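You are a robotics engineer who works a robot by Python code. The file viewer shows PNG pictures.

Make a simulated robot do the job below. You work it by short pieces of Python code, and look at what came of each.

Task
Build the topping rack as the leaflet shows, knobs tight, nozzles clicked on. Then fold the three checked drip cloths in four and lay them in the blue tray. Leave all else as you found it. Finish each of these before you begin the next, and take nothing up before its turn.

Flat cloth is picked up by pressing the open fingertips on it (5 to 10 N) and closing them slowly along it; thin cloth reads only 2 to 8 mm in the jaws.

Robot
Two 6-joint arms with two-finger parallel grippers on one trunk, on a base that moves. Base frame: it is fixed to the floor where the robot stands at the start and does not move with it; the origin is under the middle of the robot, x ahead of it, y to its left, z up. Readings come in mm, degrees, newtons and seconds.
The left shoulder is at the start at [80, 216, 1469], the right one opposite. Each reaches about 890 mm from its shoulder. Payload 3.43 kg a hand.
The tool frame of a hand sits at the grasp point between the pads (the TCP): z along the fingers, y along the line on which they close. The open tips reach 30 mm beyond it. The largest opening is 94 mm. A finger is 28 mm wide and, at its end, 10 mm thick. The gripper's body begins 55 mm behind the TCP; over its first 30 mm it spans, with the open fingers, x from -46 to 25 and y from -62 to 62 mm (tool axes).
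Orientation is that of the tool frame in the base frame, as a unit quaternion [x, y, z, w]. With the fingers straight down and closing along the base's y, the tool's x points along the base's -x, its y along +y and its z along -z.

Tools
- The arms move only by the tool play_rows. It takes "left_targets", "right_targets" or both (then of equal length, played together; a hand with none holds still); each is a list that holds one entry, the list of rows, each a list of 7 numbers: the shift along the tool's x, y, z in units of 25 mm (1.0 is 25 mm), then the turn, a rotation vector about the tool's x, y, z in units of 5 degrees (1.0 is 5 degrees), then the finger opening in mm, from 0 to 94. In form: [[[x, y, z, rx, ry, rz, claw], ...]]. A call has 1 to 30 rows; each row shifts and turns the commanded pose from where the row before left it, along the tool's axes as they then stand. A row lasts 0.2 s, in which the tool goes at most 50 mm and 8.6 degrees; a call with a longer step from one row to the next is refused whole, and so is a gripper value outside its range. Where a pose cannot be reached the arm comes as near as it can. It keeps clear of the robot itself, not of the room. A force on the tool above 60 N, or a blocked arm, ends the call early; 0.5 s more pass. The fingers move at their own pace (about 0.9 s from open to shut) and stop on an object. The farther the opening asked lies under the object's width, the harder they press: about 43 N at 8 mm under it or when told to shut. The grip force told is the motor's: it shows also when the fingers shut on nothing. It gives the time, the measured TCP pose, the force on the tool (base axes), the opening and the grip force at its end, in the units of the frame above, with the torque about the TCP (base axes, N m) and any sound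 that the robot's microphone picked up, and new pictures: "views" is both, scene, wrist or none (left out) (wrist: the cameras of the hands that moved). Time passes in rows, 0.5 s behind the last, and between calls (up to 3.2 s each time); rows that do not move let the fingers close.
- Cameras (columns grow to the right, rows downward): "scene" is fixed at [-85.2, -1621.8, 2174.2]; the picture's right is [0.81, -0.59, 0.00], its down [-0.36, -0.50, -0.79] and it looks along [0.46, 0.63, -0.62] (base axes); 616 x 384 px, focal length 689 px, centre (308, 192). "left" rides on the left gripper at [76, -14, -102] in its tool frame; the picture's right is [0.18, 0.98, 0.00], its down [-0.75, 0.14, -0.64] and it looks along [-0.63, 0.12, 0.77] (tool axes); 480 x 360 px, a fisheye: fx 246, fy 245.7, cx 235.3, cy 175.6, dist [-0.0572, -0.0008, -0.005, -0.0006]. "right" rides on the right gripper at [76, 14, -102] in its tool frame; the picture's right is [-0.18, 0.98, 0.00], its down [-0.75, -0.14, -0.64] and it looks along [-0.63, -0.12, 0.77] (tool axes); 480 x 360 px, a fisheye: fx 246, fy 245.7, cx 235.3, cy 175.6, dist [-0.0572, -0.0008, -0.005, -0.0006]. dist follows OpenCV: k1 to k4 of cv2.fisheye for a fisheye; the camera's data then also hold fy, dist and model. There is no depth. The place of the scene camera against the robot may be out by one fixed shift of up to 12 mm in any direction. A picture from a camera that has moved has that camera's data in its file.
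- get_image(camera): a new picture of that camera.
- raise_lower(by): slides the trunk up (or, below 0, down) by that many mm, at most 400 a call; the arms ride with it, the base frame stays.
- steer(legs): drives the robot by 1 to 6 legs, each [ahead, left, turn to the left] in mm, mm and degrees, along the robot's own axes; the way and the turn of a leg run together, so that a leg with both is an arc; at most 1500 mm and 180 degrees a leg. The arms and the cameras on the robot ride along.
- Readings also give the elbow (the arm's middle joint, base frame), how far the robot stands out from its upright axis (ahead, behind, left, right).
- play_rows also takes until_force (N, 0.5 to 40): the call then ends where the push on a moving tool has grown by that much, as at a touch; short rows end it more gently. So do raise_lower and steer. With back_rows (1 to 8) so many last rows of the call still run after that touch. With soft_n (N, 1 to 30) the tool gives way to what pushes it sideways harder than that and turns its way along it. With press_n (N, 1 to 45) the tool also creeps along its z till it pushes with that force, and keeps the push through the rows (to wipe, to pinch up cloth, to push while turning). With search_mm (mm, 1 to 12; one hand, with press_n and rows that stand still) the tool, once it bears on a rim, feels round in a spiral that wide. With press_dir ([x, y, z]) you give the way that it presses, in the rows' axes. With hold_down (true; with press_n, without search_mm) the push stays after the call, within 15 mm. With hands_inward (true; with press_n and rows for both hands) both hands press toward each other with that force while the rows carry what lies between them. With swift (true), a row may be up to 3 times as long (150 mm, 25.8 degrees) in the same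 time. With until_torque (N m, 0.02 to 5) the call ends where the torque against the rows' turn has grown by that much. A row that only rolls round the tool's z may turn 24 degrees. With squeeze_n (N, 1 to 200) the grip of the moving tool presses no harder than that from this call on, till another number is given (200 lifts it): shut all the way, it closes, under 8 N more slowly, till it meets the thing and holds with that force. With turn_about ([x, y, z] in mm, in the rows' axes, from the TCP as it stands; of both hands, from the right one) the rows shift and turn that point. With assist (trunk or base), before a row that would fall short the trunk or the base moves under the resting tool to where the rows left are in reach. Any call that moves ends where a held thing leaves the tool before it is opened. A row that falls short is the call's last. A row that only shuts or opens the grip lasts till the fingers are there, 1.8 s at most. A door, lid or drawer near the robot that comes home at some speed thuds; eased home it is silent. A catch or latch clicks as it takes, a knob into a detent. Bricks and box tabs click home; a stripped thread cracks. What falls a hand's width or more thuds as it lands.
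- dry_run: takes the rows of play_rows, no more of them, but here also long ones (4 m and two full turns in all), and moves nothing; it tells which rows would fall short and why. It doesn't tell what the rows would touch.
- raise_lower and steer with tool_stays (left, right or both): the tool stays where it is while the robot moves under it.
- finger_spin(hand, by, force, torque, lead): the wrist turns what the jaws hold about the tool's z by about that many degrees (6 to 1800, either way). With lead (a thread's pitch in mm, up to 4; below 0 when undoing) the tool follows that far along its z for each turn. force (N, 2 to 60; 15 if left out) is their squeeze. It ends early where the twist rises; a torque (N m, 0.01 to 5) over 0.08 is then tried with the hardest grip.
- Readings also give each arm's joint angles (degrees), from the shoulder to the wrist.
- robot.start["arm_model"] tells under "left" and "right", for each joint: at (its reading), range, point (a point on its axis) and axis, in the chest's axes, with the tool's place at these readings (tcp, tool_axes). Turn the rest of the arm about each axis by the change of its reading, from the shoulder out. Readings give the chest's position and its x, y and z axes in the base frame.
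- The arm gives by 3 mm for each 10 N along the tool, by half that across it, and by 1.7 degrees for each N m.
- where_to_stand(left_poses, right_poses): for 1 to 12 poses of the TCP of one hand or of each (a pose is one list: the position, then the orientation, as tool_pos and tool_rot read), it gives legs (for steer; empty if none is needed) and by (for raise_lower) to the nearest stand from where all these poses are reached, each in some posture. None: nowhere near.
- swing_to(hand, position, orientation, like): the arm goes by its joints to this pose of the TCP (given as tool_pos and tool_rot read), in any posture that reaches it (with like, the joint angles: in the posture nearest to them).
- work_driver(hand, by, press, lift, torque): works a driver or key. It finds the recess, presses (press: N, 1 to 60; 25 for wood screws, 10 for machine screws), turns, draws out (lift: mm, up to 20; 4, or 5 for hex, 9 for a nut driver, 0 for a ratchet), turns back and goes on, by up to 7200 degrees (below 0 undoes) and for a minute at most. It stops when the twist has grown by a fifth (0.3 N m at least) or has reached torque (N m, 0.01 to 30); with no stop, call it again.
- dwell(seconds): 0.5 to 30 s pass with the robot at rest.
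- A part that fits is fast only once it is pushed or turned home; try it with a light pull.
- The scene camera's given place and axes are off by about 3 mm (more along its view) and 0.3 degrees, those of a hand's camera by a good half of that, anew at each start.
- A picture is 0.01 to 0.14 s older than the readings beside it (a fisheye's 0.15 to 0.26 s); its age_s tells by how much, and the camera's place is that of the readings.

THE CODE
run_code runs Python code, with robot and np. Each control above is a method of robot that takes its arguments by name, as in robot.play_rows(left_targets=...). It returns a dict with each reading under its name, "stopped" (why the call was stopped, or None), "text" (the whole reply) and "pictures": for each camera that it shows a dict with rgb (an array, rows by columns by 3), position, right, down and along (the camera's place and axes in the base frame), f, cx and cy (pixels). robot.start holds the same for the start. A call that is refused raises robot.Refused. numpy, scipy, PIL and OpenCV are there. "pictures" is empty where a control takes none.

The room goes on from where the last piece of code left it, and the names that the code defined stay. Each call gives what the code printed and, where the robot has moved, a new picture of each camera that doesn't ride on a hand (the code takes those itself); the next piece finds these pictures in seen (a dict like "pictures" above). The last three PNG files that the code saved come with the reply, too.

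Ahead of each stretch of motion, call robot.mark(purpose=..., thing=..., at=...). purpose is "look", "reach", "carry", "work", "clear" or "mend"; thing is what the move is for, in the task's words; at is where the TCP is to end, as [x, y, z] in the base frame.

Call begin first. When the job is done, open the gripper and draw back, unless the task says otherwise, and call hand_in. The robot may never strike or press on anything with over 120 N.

Request:
begin()

```text
The code runs in /workdir/runs/start0.
time: 0.0
left_tool_pos: [623.1, 137.2, 1055.7]
left_tool_rot: [0.0, 1.0, 0.0, 0.0]
left_force: [0.0, 0.0, 0.0]
left_moment: [0.0, 0.0, 0.0]
left_opening: 94.0
left_grasp_force: 0.0
left_joint angles: [-8.2, 34.6, 0.0, 74.6, 0.0, -109.2, 8.2]
left_elbow: [314.0, 182.0, 1191.0]
right_tool_pos: [350.3, -299.5, 999.6]
right_tool_rot: [0.0, 1.0, 0.0, 0.0]
right_force: [0.0, 0.0, 0.0]
right_moment: [0.0, 0.0, 0.0]
right_opening: 94.0
right_grasp_force: 0.1
right_joint angles: [17.3, -9.2, 0.0, 124.0, 0.0, -114.8, -17.3]
right_elbow: [60.0, -209.0, 1105.0]
trunk travel left (down, up): [-800.0, 40.0]
robot x, y, heading: [-0.6, -3.0, 0.1]
stands out: [670.0, 330.0, 300.0, 360.0]
chest position: [0.3, 0.0, 1468.4]
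chest axes: [[1.0, 0.0, -0.0002], [0.0, 1.0, 0.0], [0.0002, 0.0, 1.0]]
at 0 s; pictures: scene
```

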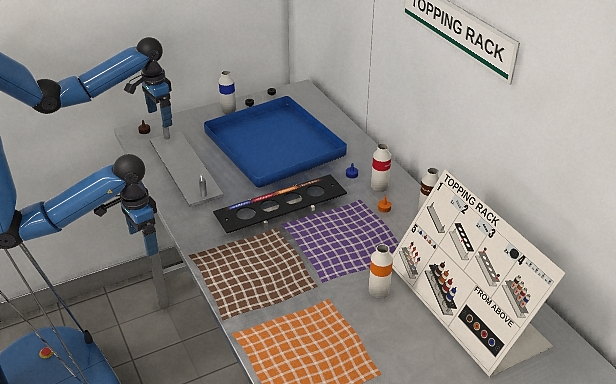

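```python
from PIL import Image
import cv2, json
print({k:(v if k not in('pictures',) else list(v)) for k,v in robot.start.items() if k!='text'})
def save(name,im,s=1):
    im=np.asarray(im)
    if s!=1: im=cv2.resize(im,None,fx=s,fy=s,interpolation=cv2.INTER_CUBIC)
    Image.fromarray(im).save(name+'.png')
P={}
for c in ['scene','left','right']:
    r=robot.get_image(camera=c)
    P[c]=r['pictures'][c]
    print(c,{k:v for k,v in P[c].items() if k!='rgb'})
save('s0',P['scene']['rgb'],3)
save('l0',P['left']['rgb'],2)
save('r0',P['right']['rgb'],2)
```

```text
{'stopped': None, 'time': 0.0, 'left_tool_pos': [623.1, 137.2, 1055.7], 'left_tool_rot': [0.0, 1.0, 0.0, 0.0], 'left_force': [0.0, 0.0, 0.0], 'left_moment': [0.0, 0.0, 0.0], 'left_opening': 94.0, 'left_grasp_force': 0.0, 'left_joint angles': [-8.2, 34.6, 0.0, 74.6, 0.0, -109.2, 8.2], 'left_elbow': [314.0, 182.0, 1191.0], 'right_tool_pos': [350.3, -299.5, 999.6], 'right_tool_rot': [0.0, 1.0, 0.0, 0.0], 'right_force': [0.0, 0.0, 0.0], 'right_moment': [0.0, 0.0, 0.0], 'right_opening': 94.0, 'right_grasp_force': 0.1, 'right_joint angles': [17.3, -9.2, 0.0, 124.0, 0.0, -114.8, -17.3], 'right_elbow': [60.0, -209.0, 1105.0], 'trunk travel left (down, up)': [-800.0, 40.0], 'robot x, y, heading': [-0.6, -3.0, 0.1], 'stands out': [670.0, 330.0, 300.0, 360.0], 'chest position': [0.3, 0.0, 1468.4], 'chest axes': [[1.0, 0.0, -0.0002], [0.0, 1.0, 0.0], [0.0002, 0.0, 1.0]], 'pictures': ['scene', 'right', 'left'], 'arm_model': {'left': {'at': [-8.22, 34.63, 0.0, 74.59, -0.01, -109.2, 8.22], 'range': [[-107.0, 107.0], [-66.0, 124.0], [0.0, 0.0], [2.0, 147.0], [-164.0, 164.0], [-115.0, 115.0], [-172.0, 172.0]], 'point': [[79.7, 215.7, 102.1], [79.7, 215.7, 0.2], [140.9, 206.8, -89.2], [313.7, 181.8, -276.9], [420.8, 166.4, -278.4],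 [622.6, 137.2, -207.2], [622.6, 137.2, -277.2]], 'axis': [[-0.0002, 0.0, 1.0], [-0.143, -0.9897, 0.0], [0.0, 0.0, 0.0], [-0.143, -0.9897, 0.0], [-0.9345, 0.1351, -0.3295], [-0.143, -0.9897, -0.0001], [-0.0006, 0.0, 1.0]], 'slides': [False, False, False, False, False, False, False], 'tcp': [622.7, 137.2, -412.2], 'tool_axes': [[-1.0, 0.0, -0.0006], [0.0, 1.0, 0.0], [0.0006, 0.0, -1.0]]}, 'right': {'at': [17.26, -9.15, 0.0, 124.02, 0.01, -114.81, -17.27], 'range': [[-107.0, 107.0], [-66.0, 124.0], [0.0, 0.0], [2.0, 147.0], [-164.0, 164.0], [-115.0, 115.0], [-172.0, 172.0]], 'point': [[79.7, -215.6, 102.1], [79.7, -215.6, 0.2], [63.2, -210.5, -107.1], [59.6, -209.3, -363.5], [162.5, -241.3, -354.3], [349.6, -299.4, -263.4], [349.7, -299.4, -333.4]], 'axis': [[0.0002, 0.0, -1.0], [-0.2967, -0.955, 0.0], [0.0, 0.0, 0.0], [-0.2967, -0.955, 0.0], [0.8663, -0.2691, 0.4208], [-0.2966, -0.955, -0.0001], [0.0012, -0.0002, -1.0]], 'slides': [False, False, False, False, False, False, False], 'tcp': [349.8, -299.5, -468.4], 'tool_axes': [[-1.0, -0.0002, -0.0012], [-0.0002, 1.0, -0.0002], [0.0012, -0.0002, -1.0]]}}}
scene {'position': array([  -85.2, -1621.8,  2174.2]), 'right': array([ 0.8072, -0.5903,  0.    ]), 'down': array([-0.3648, -0.4988, -0.7862]), 'along': array([ 0.4642,  0.6346, -0.6179]), 'f': 689.1, 'cx': 308.0, 'cy': 192.0, 'age_s': 0.036}
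left {'position': array([ 546.8,  123.4, 1157.6]), 'right': array([-1.834e-01,  9.830e-01, -5.000e-04]), 'down': array([0.7532, 0.1408, 0.6426]), 'along': array([ 0.6318,  0.1175, -0.7662]), 'f': 246.0, 'cx': 235.3, 'cy': 175.6, 'fy': 245.7, 'dist': array([-0.0572, -0.0008, -0.005 , -0.0006]), 'model': 'fisheye', 'age_s': 0.162}
right {'position': array([ 273.8, -284.6, 1102.3]), 'right': array([0.1845, 0.9828, 0.    ]), 'down': array([ 0.7527, -0.1413,  0.643 ]), 'along': array([ 0.6321, -0.1186, -0.7658]), 'f': 246.0, 'cx': 235.3, 'cy': 175.6, 'fy': 245.7, 'dist': array([-0.0572, -0.0008, -0.005 , -0.0006]), 'model': 'fisheye', 'age_s': 0.187}
at 0 s; pictures: s0.png, l0.png, r0.png
```

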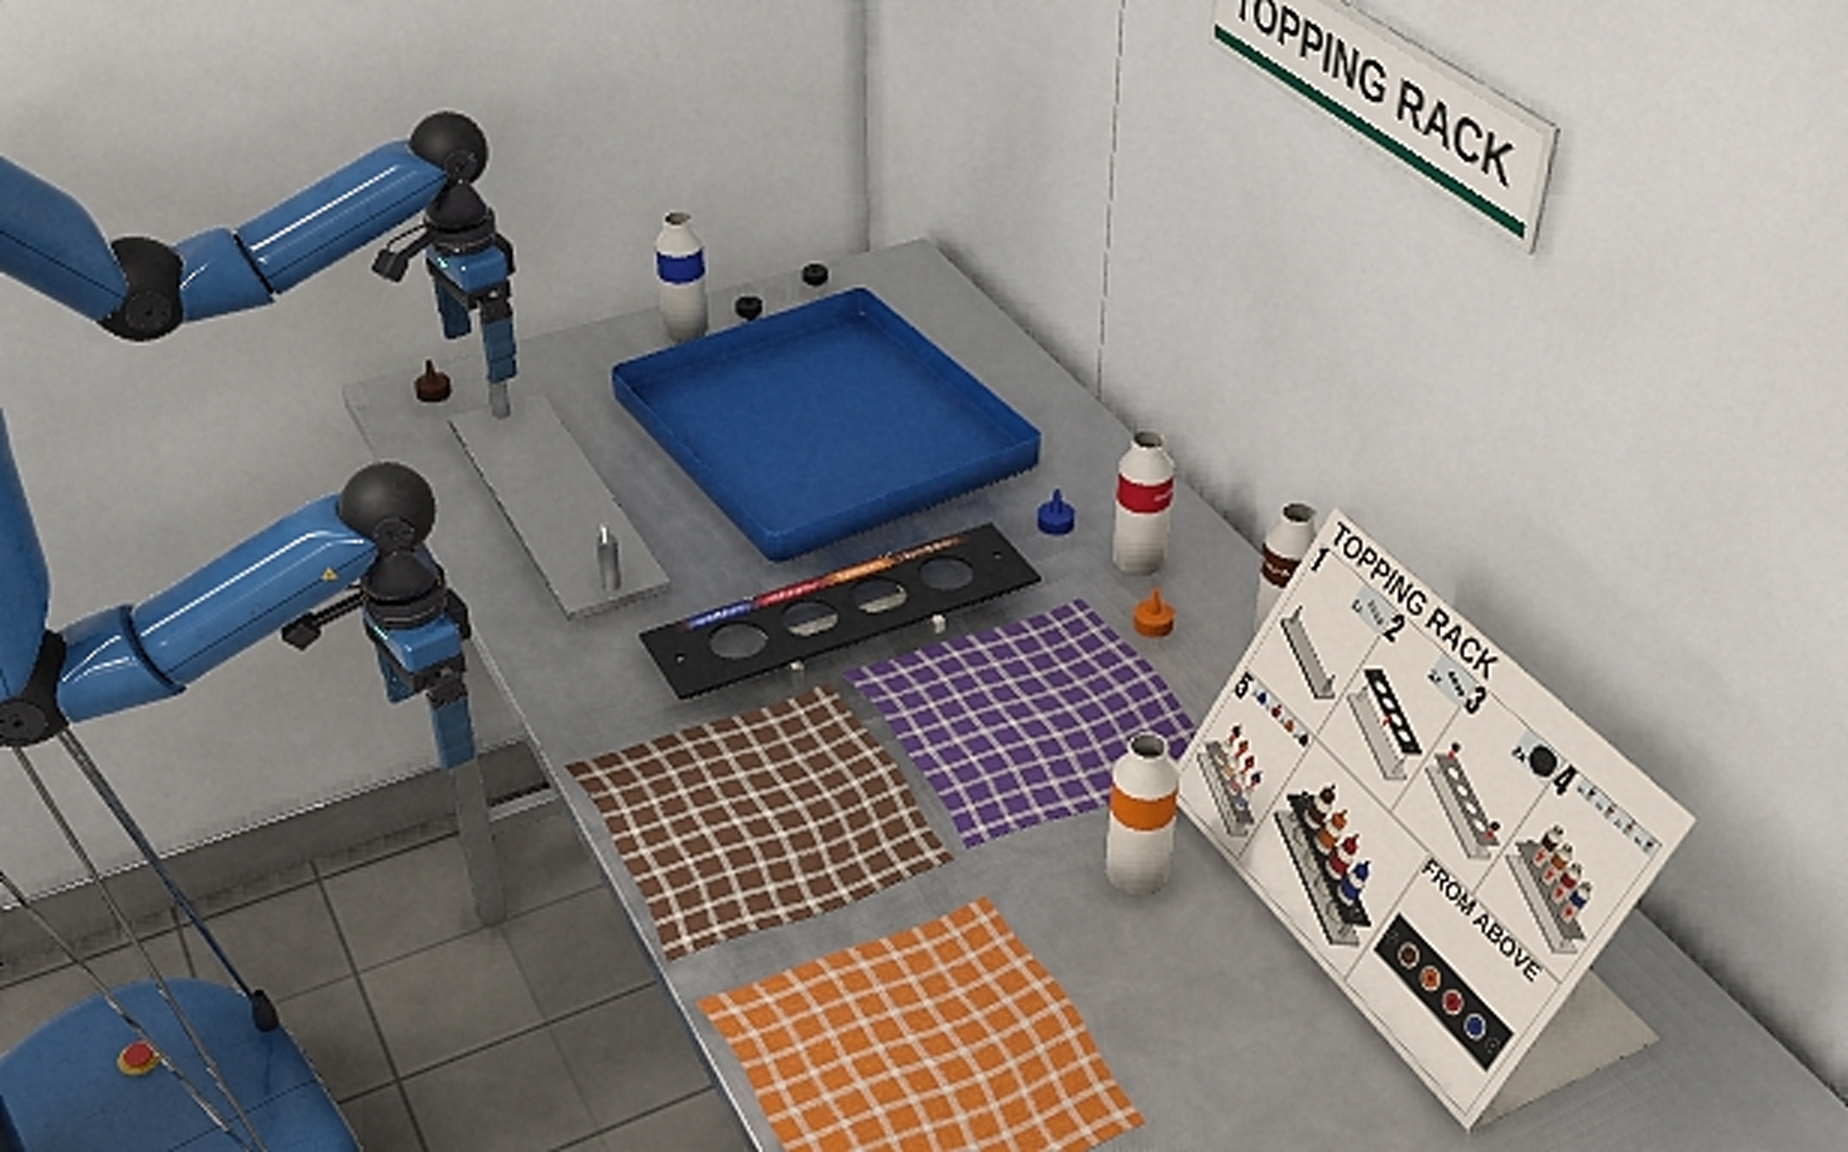

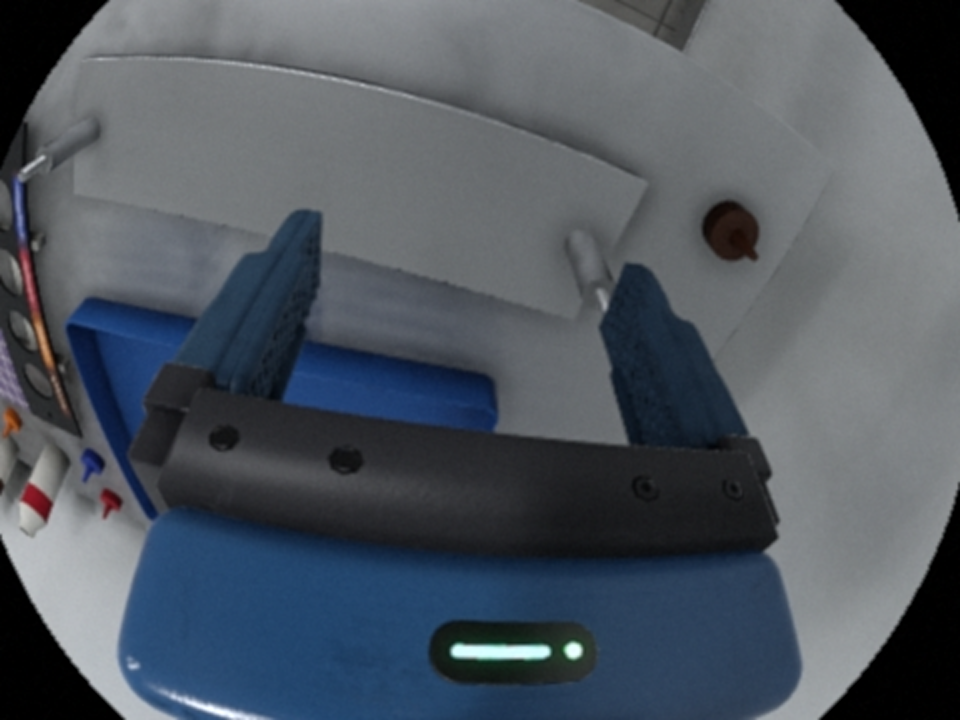

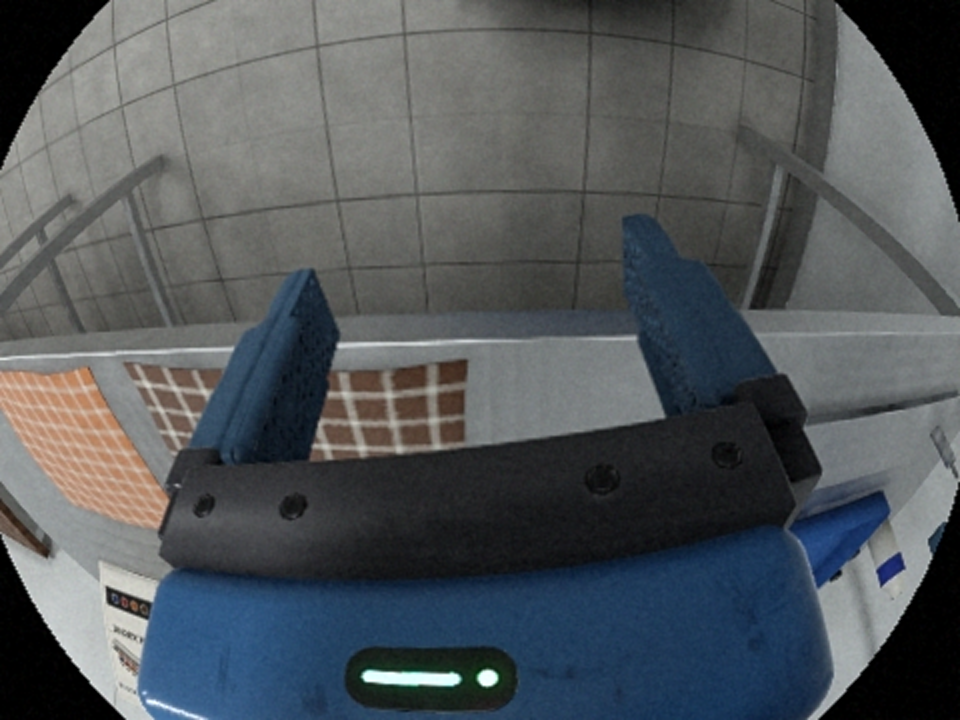

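```python
def grab(c,n=1):
    ims=[]
    for i in range(n):
        p=robot.get_image(camera=c)['pictures'][c]; ims.append(p['rgb'].astype(float))
    p=dict(p); p['rgb']=np.clip(np.mean(ims,0),0,255).astype(np.uint8); p['flo']=np.mean(ims,0)
    return p
S0=grab('scene',8)
print(np.abs(S0['flo']-P['scene']['rgb']).mean())
src=np.float32([[1337,508],[1696,820],[1470,1130],[1165,790]])/3-1/3
dst=np.float32([[0,0],[1400,0],[1400,1000],[0,1000]])
H=cv2.getPerspectiveTransform(src,dst)
save('leaf',cv2.warpPerspective(S0['rgb'],H,(1400,1000),flags=cv2.INTER_LANCZOS4))
def crop(p,x0,y0,x1,y1,s,name):
    im=p['rgb'][y0:y1,x0:x1]
    Image.fromarray(cv2.resize(im,None,fx=s,fy=s,interpolation=cv2.INTER_LANCZOS4)).save(name+'.png')
crop(S0,385,160,575,384,6,'leaf2')
crop(S0,190,150,400,260,8,'plate')
```

```text
1.3145869972041848
at 0 s; pictures: leaf.png, leaf2.png, plate.png
```

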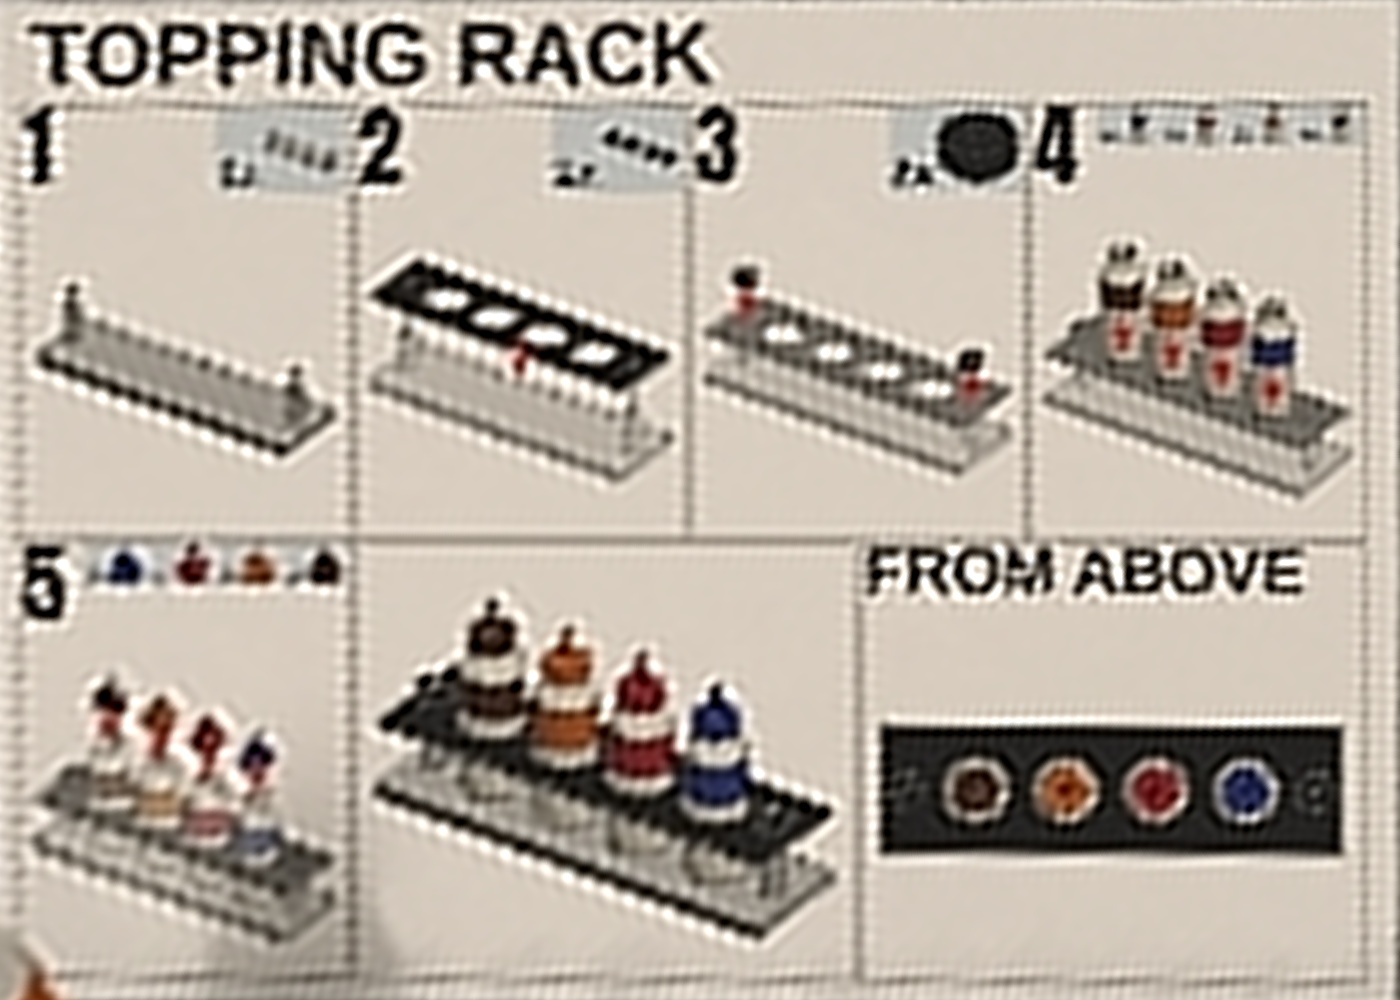

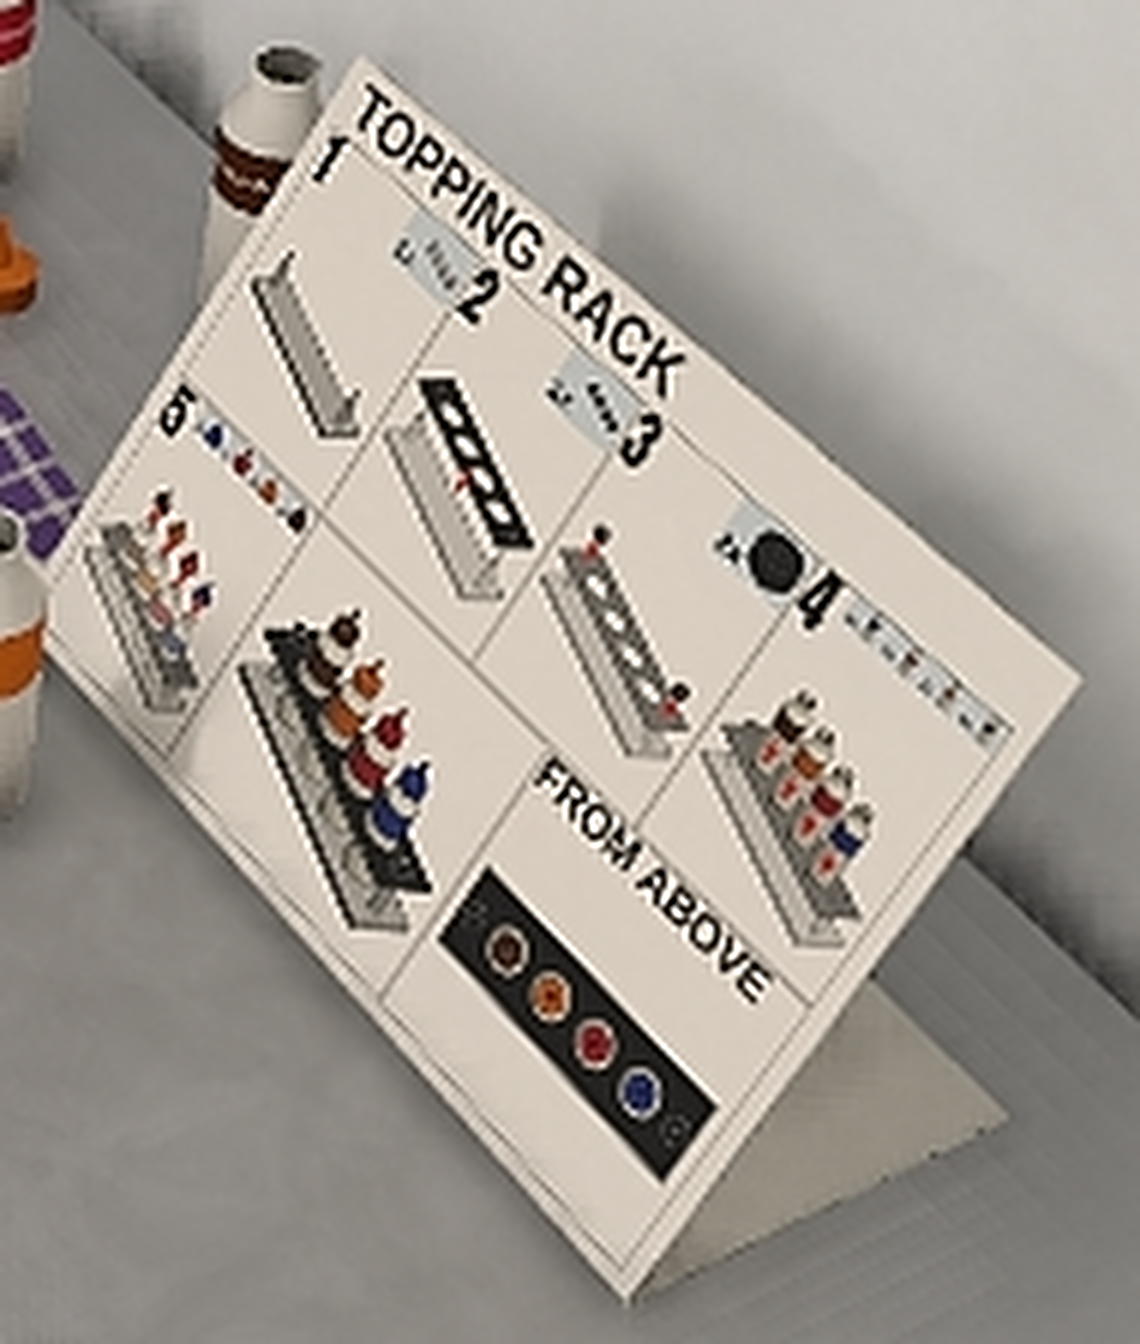

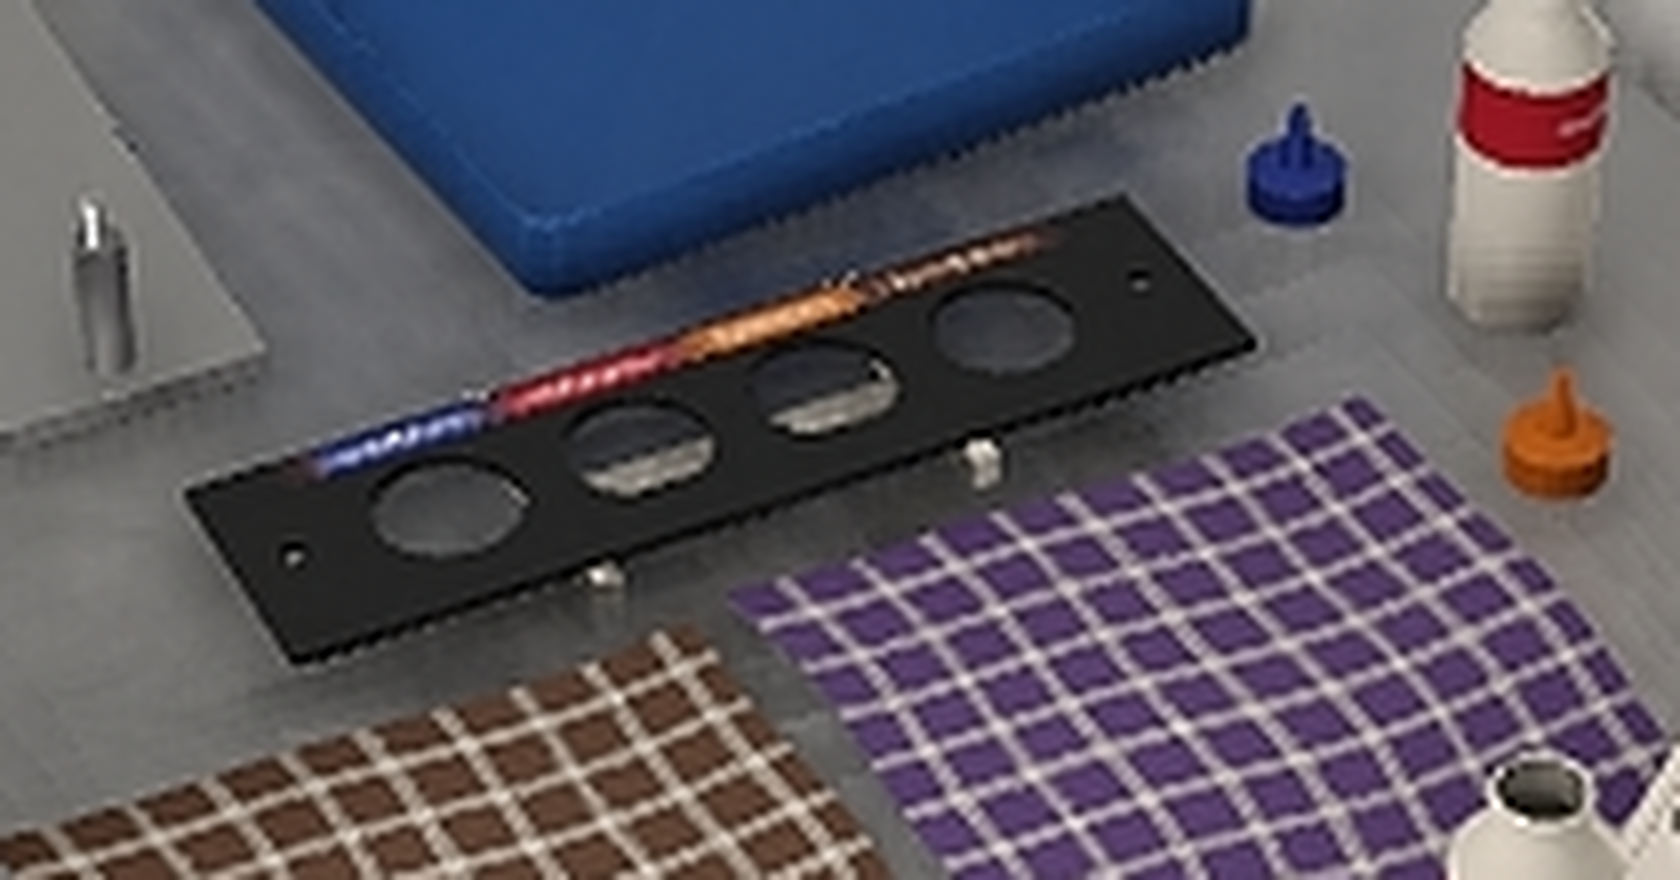

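```python
from scipy.spatial.transform import Rotation as Rot
from scipy.optimize import least_squares
np.set_printoptions(precision=1,suppress=True,linewidth=160)
def camR(p): return np.array([p['right'],p['down'],p['along']],float)
def ray(p,u,v):
    if p.get('model')=='fisheye':
        x=(u-p['cx'])/p['f']; y=(v-p['cy'])/p['fy']; rd=np.hypot(x,y); k=p['dist']; th=rd
        for i in range(30):
            th=th-(th*(1+k[0]*th**2+k[1]*th**4+k[2]*th**6+k[3]*th**8)-rd)/(1+3*k[0]*th**2+5*k[1]*th**4+7*k[2]*th**6+9*k[3]*th**8)
        d=np.array([x/max(rd,1e-9)*np.sin(th),y/max(rd,1e-9)*np.sin(th),np.cos(th)])
    else:
        d=np.array([(u-p['cx'])/p['f'],(v-p['cy'])/p['f'],1.]); d/=np.linalg.norm(d)
    return camR(p).T@d
def proj(p,X):
    X=np.asarray(X,float); c=(X-np.asarray(p['position']))@camR(p).T
    if p.get('model')=='fisheye':
        r=np.hypot(c[...,0],c[...,1]); th=np.arctan2(r,c[...,2]); k=p['dist']
        rd=th*(1+k[0]*th**2+k[1]*th**4+k[2]*th**6+k[3]*th**8); r=np.maximum(r,1e-9)
        return np.stack([p['cx']+p['f']*rd*c[...,0]/r,p['cy']+p['fy']*rd*c[...,1]/r],-1)
    return np.stack([p['cx']+p['f']*c[...,0]/c[...,2],p['cy']+p['f']*c[...,1]/c[...,2]],-1)
def onz(p,u,v,z):
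    d=ray(p,u,v); o=np.asarray(p['position'],float); return o+d*(z-o[2])/d[2]
def tri(*obs):
    A=np.zeros((3,3)); b=np.zeros(3)
    for p,u,v in obs:
        d=ray(p,u,v); M=np.eye(3)-np.outer(d,d); w=1/np.linalg.norm(np.asarray(p['position'])-np.array([700,0,850]))**2
        A+=M*w; b+=w*M@np.asarray(p['position'])
    X=np.linalg.solve(A,b)
    return X,[np.round(proj(p,X)-[u,v],1).tolist() for p,u,v in obs]
def ortho(p,x0,x1,y0,y1,z,s,name=None,grid=50):
    # top view: up=+x, left=+y ; s px per mm
    xs=x1-(np.arange(int((x1-x0)*s))+.5)/s; ys=y1-(np.arange(int((y1-y0)*s))+.5)/s
    Y,X=np.meshgrid(ys,xs); uv=proj(p,np.stack([X,Y,np.full_like(X,z)],-1)).astype(np.float32)
    im=cv2.remap(p['rgb'],uv[...,0],uv[...,1],cv2.INTER_CUBIC)
    if grid:
        ov=im.copy()
        for x in np.arange(np.ceil(x0/grid)*grid,x1,grid):
            r=int((x1-x)*s); cv2.line(ov,(0,r),(im.shape[1],r),(0,255,0),1)
        for y in np.arange(np.ceil(y0/grid)*grid,y1,grid):
            c=int((y1-y)*s); cv2.line(ov,(c,0),(c,im.shape[0]),(0,255,0),1)
        im=cv2.addWeighted(im,.75,ov,.25,0)
        for x in np.arange(np.ceil(x0/grid)*grid,x1,grid):
            cv2.putText(im,str(int(x)),(2,int((x1-x)*s)-2),0,.4,(255,255,0),1)
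        for y in np.arange(np.ceil(y0/grid)*grid,y1,grid):
            cv2.putText(im,str(int(y)),(int((y1-y)*s)+2,12),0,.4,(255,255,0),1)
    if name: Image.fromarray(im).save(name+'.png')
    return im
L0=grab('left',6); R0=grab('right',6)
s3=lambda u,v:((u+.5)/3-.5,(v+.5)/3-.5)
s2=lambda u,v:((u+.5)/2-.5,(v+.5)/2-.5)
print('table corner',tri((S0,*s3(344,386)),(L0,*s2(832,170))))
print('base near-left',tri((S0,*s3(447,418)),(L0,*s2(648,183))))
print('base far-left',tri((S0,*s3(545,395)),(L0,*s2(576,318))))
print('base near-right',tri((S0,*s3(570,614)),(L0,*s2(83,59))))
print('base far-right',tri((S0,*s3(668,582)),(L0,*s2(74,194))))
print('post R top',tri((S0,*s3(603,528)),(L0,*s2(21,177))))
print('brown noz tip',tri((S0,*s3(430,361)),(L0,*s2(755,257))))
print('cloth brown corner',tri((S0,*s3(566,766)),(R0,*s2(468,360))))
print('cloth brown corner2',tri((S0,*s3(669,960)),(R0,*s2(124,363))))
print('blue noz tip',tri((S0,*s3(1057,490)),(L0,*s2(85,480))))
```

```text
table corner (array([558.9, 393.5, 877.5]), [[-0.3, -0.3], [-0.0, -0.0]])
base near-left (array([619. , 244.9, 888.4]), [[-0.1, 0.1], [-0.0, 0.0]])
base far-left (array([733.3, 234.5, 877.2]), [[-0.4, 0.8], [0.0, 0.1]])
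base near-right (array([ 560. , -143.1,  890.2]), [[-1.1, 0.1], [-0.0, 0.1]])
base far-right (array([ 667.9, -157.7,  892.6]), [[0.3, -0.8], [0.0, -0.0]])
post R top (array([ 618.7, -132.9,  969. ]), [[1.1, -1.4], [0.0, -0.1]])
brown noz tip (array([636. , 323.6, 915.5]), [[-1.2, 0.4], [-0.1, 0.1]])
cloth brown corner (array([ 463.2, -322.1,  879.9]), [[0.7, -0.9], [-0.0, -0.1]])
cloth brown corner2 (array([ 418.1, -579.5,  881.9]), [[0.3, -0.5], [-0.0, -0.0]])
blue noz tip (array([1052.8, -297.3,  918.9]), [[-0.1, 0.4], [0.0, 0.0]])
at 0 s; pictures: none, as the robot has not moved
```

```python
ortho(S0,300,1350,-1150,500,879,1.0,'top',100)
ortho(L0,480,820,-250,420,888,2.2,'topL',50)
crop(S0,100,60,360,230,6,'c1')
```

```text
at 0 s; pictures: top.png, topL.png, c1.png
```

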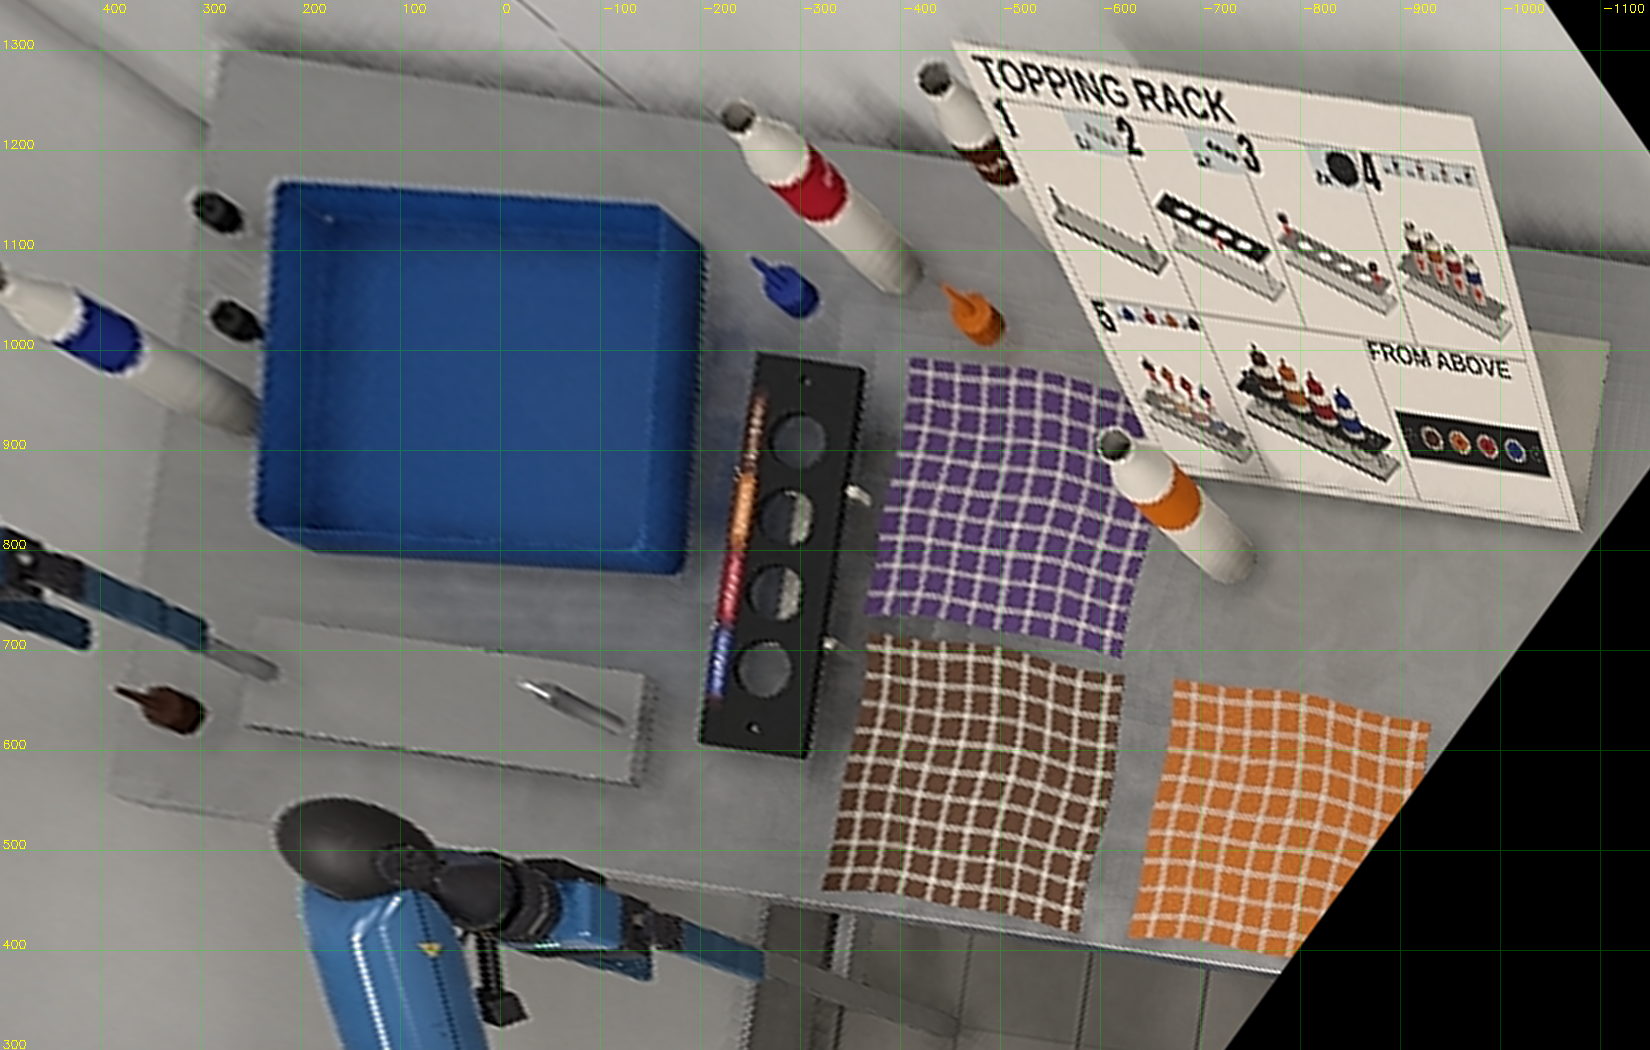

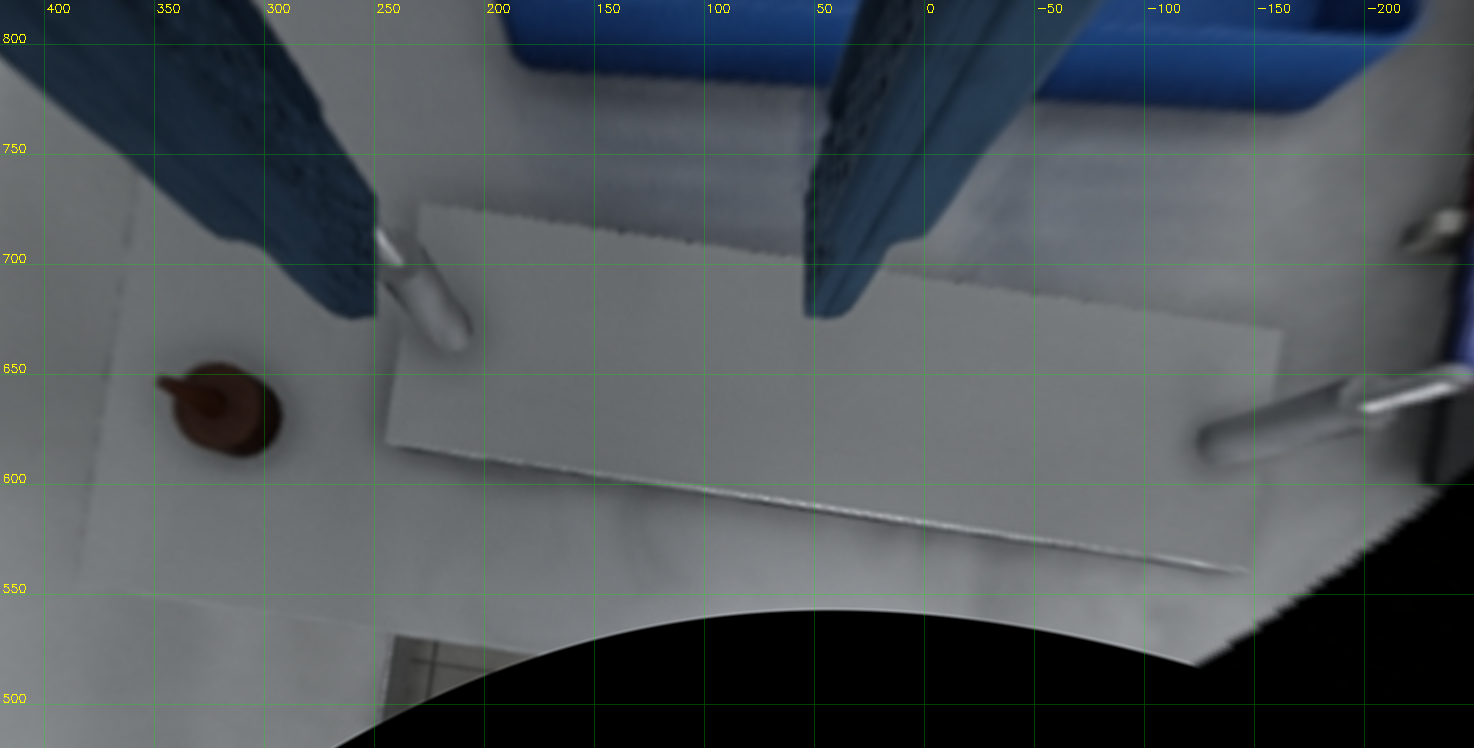

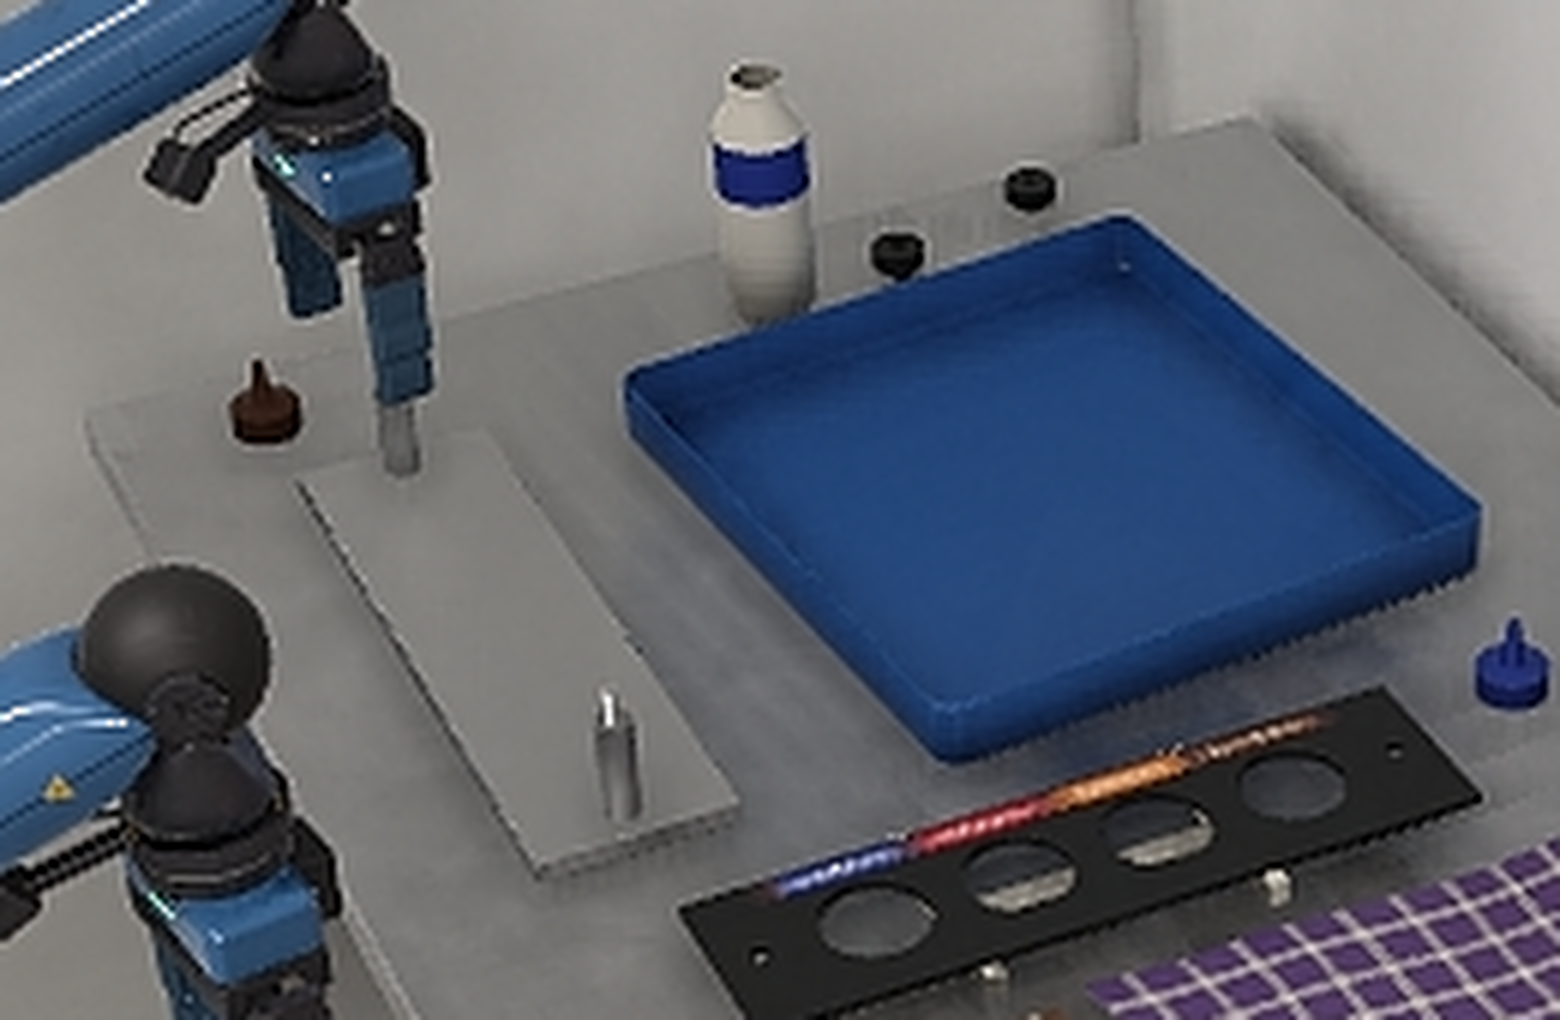

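```python
AM=robot.start['arm_model']
def fk(h,q):
    m=AM[h]; R=np.eye(3); t=np.zeros(3); pts=[]
    for i in range(7):
        a=np.array(m['axis'][i],float); p=np.array(m['point'][i])
        pts.append(R@p+t)
        if np.linalg.norm(a)<.5: continue
        Ri=Rot.from_rotvec(a/np.linalg.norm(a)*np.radians(q[i]-m['at'][i])).as_matrix()
        t=R@(p-Ri@p)+t; R=R@Ri
    return R@np.array(m['tcp'])+t, R@np.array(m['tool_axes']).T, np.array(pts)
print(fk('left',AM['left']['at']))
for z in (200,250,300,350,400):
    print(z,'anchor',onz(S0,*s3(266,1020),z),'estop',onz(S0,*s3(137,1060),z),'edge',onz(S0,*s3(150,980),z),onz(S0,*s3(350,1150),z))
def ony(p,u,v,y):
    d=ray(p,u,v); o=np.asarray(p['position'],float); return o+d*(y-o[1])/d[1]
for y in (-200,-100,0,100,200):
    print(y,'rodA',ony(S0,*s3(65,730),y),'rodB',ony(S0,*s3(20,750),y),ony(S0,*s3(260,1150),y),'rodC',ony(S0,*s3(0,870),y))
print('legs',onz(S0,*s3(492,922),0),onz(R0,*s2(742,130),0),onz(R0,*s2(162,160),0),onz(R0,*s2(70,200),0))
crop(S0,0,160,200,384,6,'c1')
crop(L0,0,40,120,280,6,'c2')
```

```text
(array([ 622.7,  137.2, -412.2]), array([[-1.,  0.,  0.],
       [ 0.,  1.,  0.],
       [-0.,  0., -1.]]), array([[  79.7,  215.7,  102.1],
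       [  79.7,  215.7,    0.2],
       [ 140.9,  206.8,  -89.2],
       [ 313.7,  181.8, -276.9],
       [ 420.8,  166.4, -278.4],
       [ 622.6,  137.2, -207.2],
       [ 622.6,  137.2, -277.2]]))
200 anchor [237.9 175.4 200. ] estop [ 90.4 208.3 200. ] edge [146.4 320.4 200. ] [242.1 -61.6 200. ]
250 anchor [229.8 129.9 250. ] estop [ 85.9 161.9 250. ] edge [140.6 271.2 250. ] [ 233.8 -101.1  250. ]
300 anchor [221.6  84.4 300. ] estop [ 81.5 115.6 300. ] edge [134.7 222.  300. ] [ 225.5 -140.6  300. ]
350 anchor [213.4  38.9 350. ] estop [ 77.   69.2 350. ] edge [128.8 172.8 350. ] [ 217.2 -180.2  350. ]
400 anchor [205.2  -6.6 400. ] estop [ 72.6  22.9 400. ] edge [123.  123.6 400. ] [ 209.  -219.7  400. ]
-200 rodA [  85.8 -200.  1034.3] rodB [  48.9 -200.  1032.3] [ 129.1 -200.   442.5] rodC [   2.9 -200.   921.9]
-100 rodA [  97.8 -100.   954.1] rodB [  58.4 -100.   952. ] [ 144.2 -100.   320.7] rodC [   9.1 -100.   833.8]
0 rodA [109.8   0.  873.9] rodB [ 67.8   0.  871.7] [159.2   0.  198.9] rodC [ 15.3   0.  745.7]
100 rodA [121.9 100.  793.7] rodB [ 77.2 100.  791.4] [174.3 100.   77.1] rodC [ 21.5 100.  657.6]
200 rodA [133.9 200.  713.5] rodB [ 86.7 200.  711. ] [189.4 200.  -44.7] rodC [ 27.7 200.  569.6]
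legs [594.7 337.3   0. ] [594.1 347.1   0. ] [  373.8 -1142.9     0. ] [  331.4 -1588.6     0. ]
at 0 s; pictures: c1.png, c2.png
```

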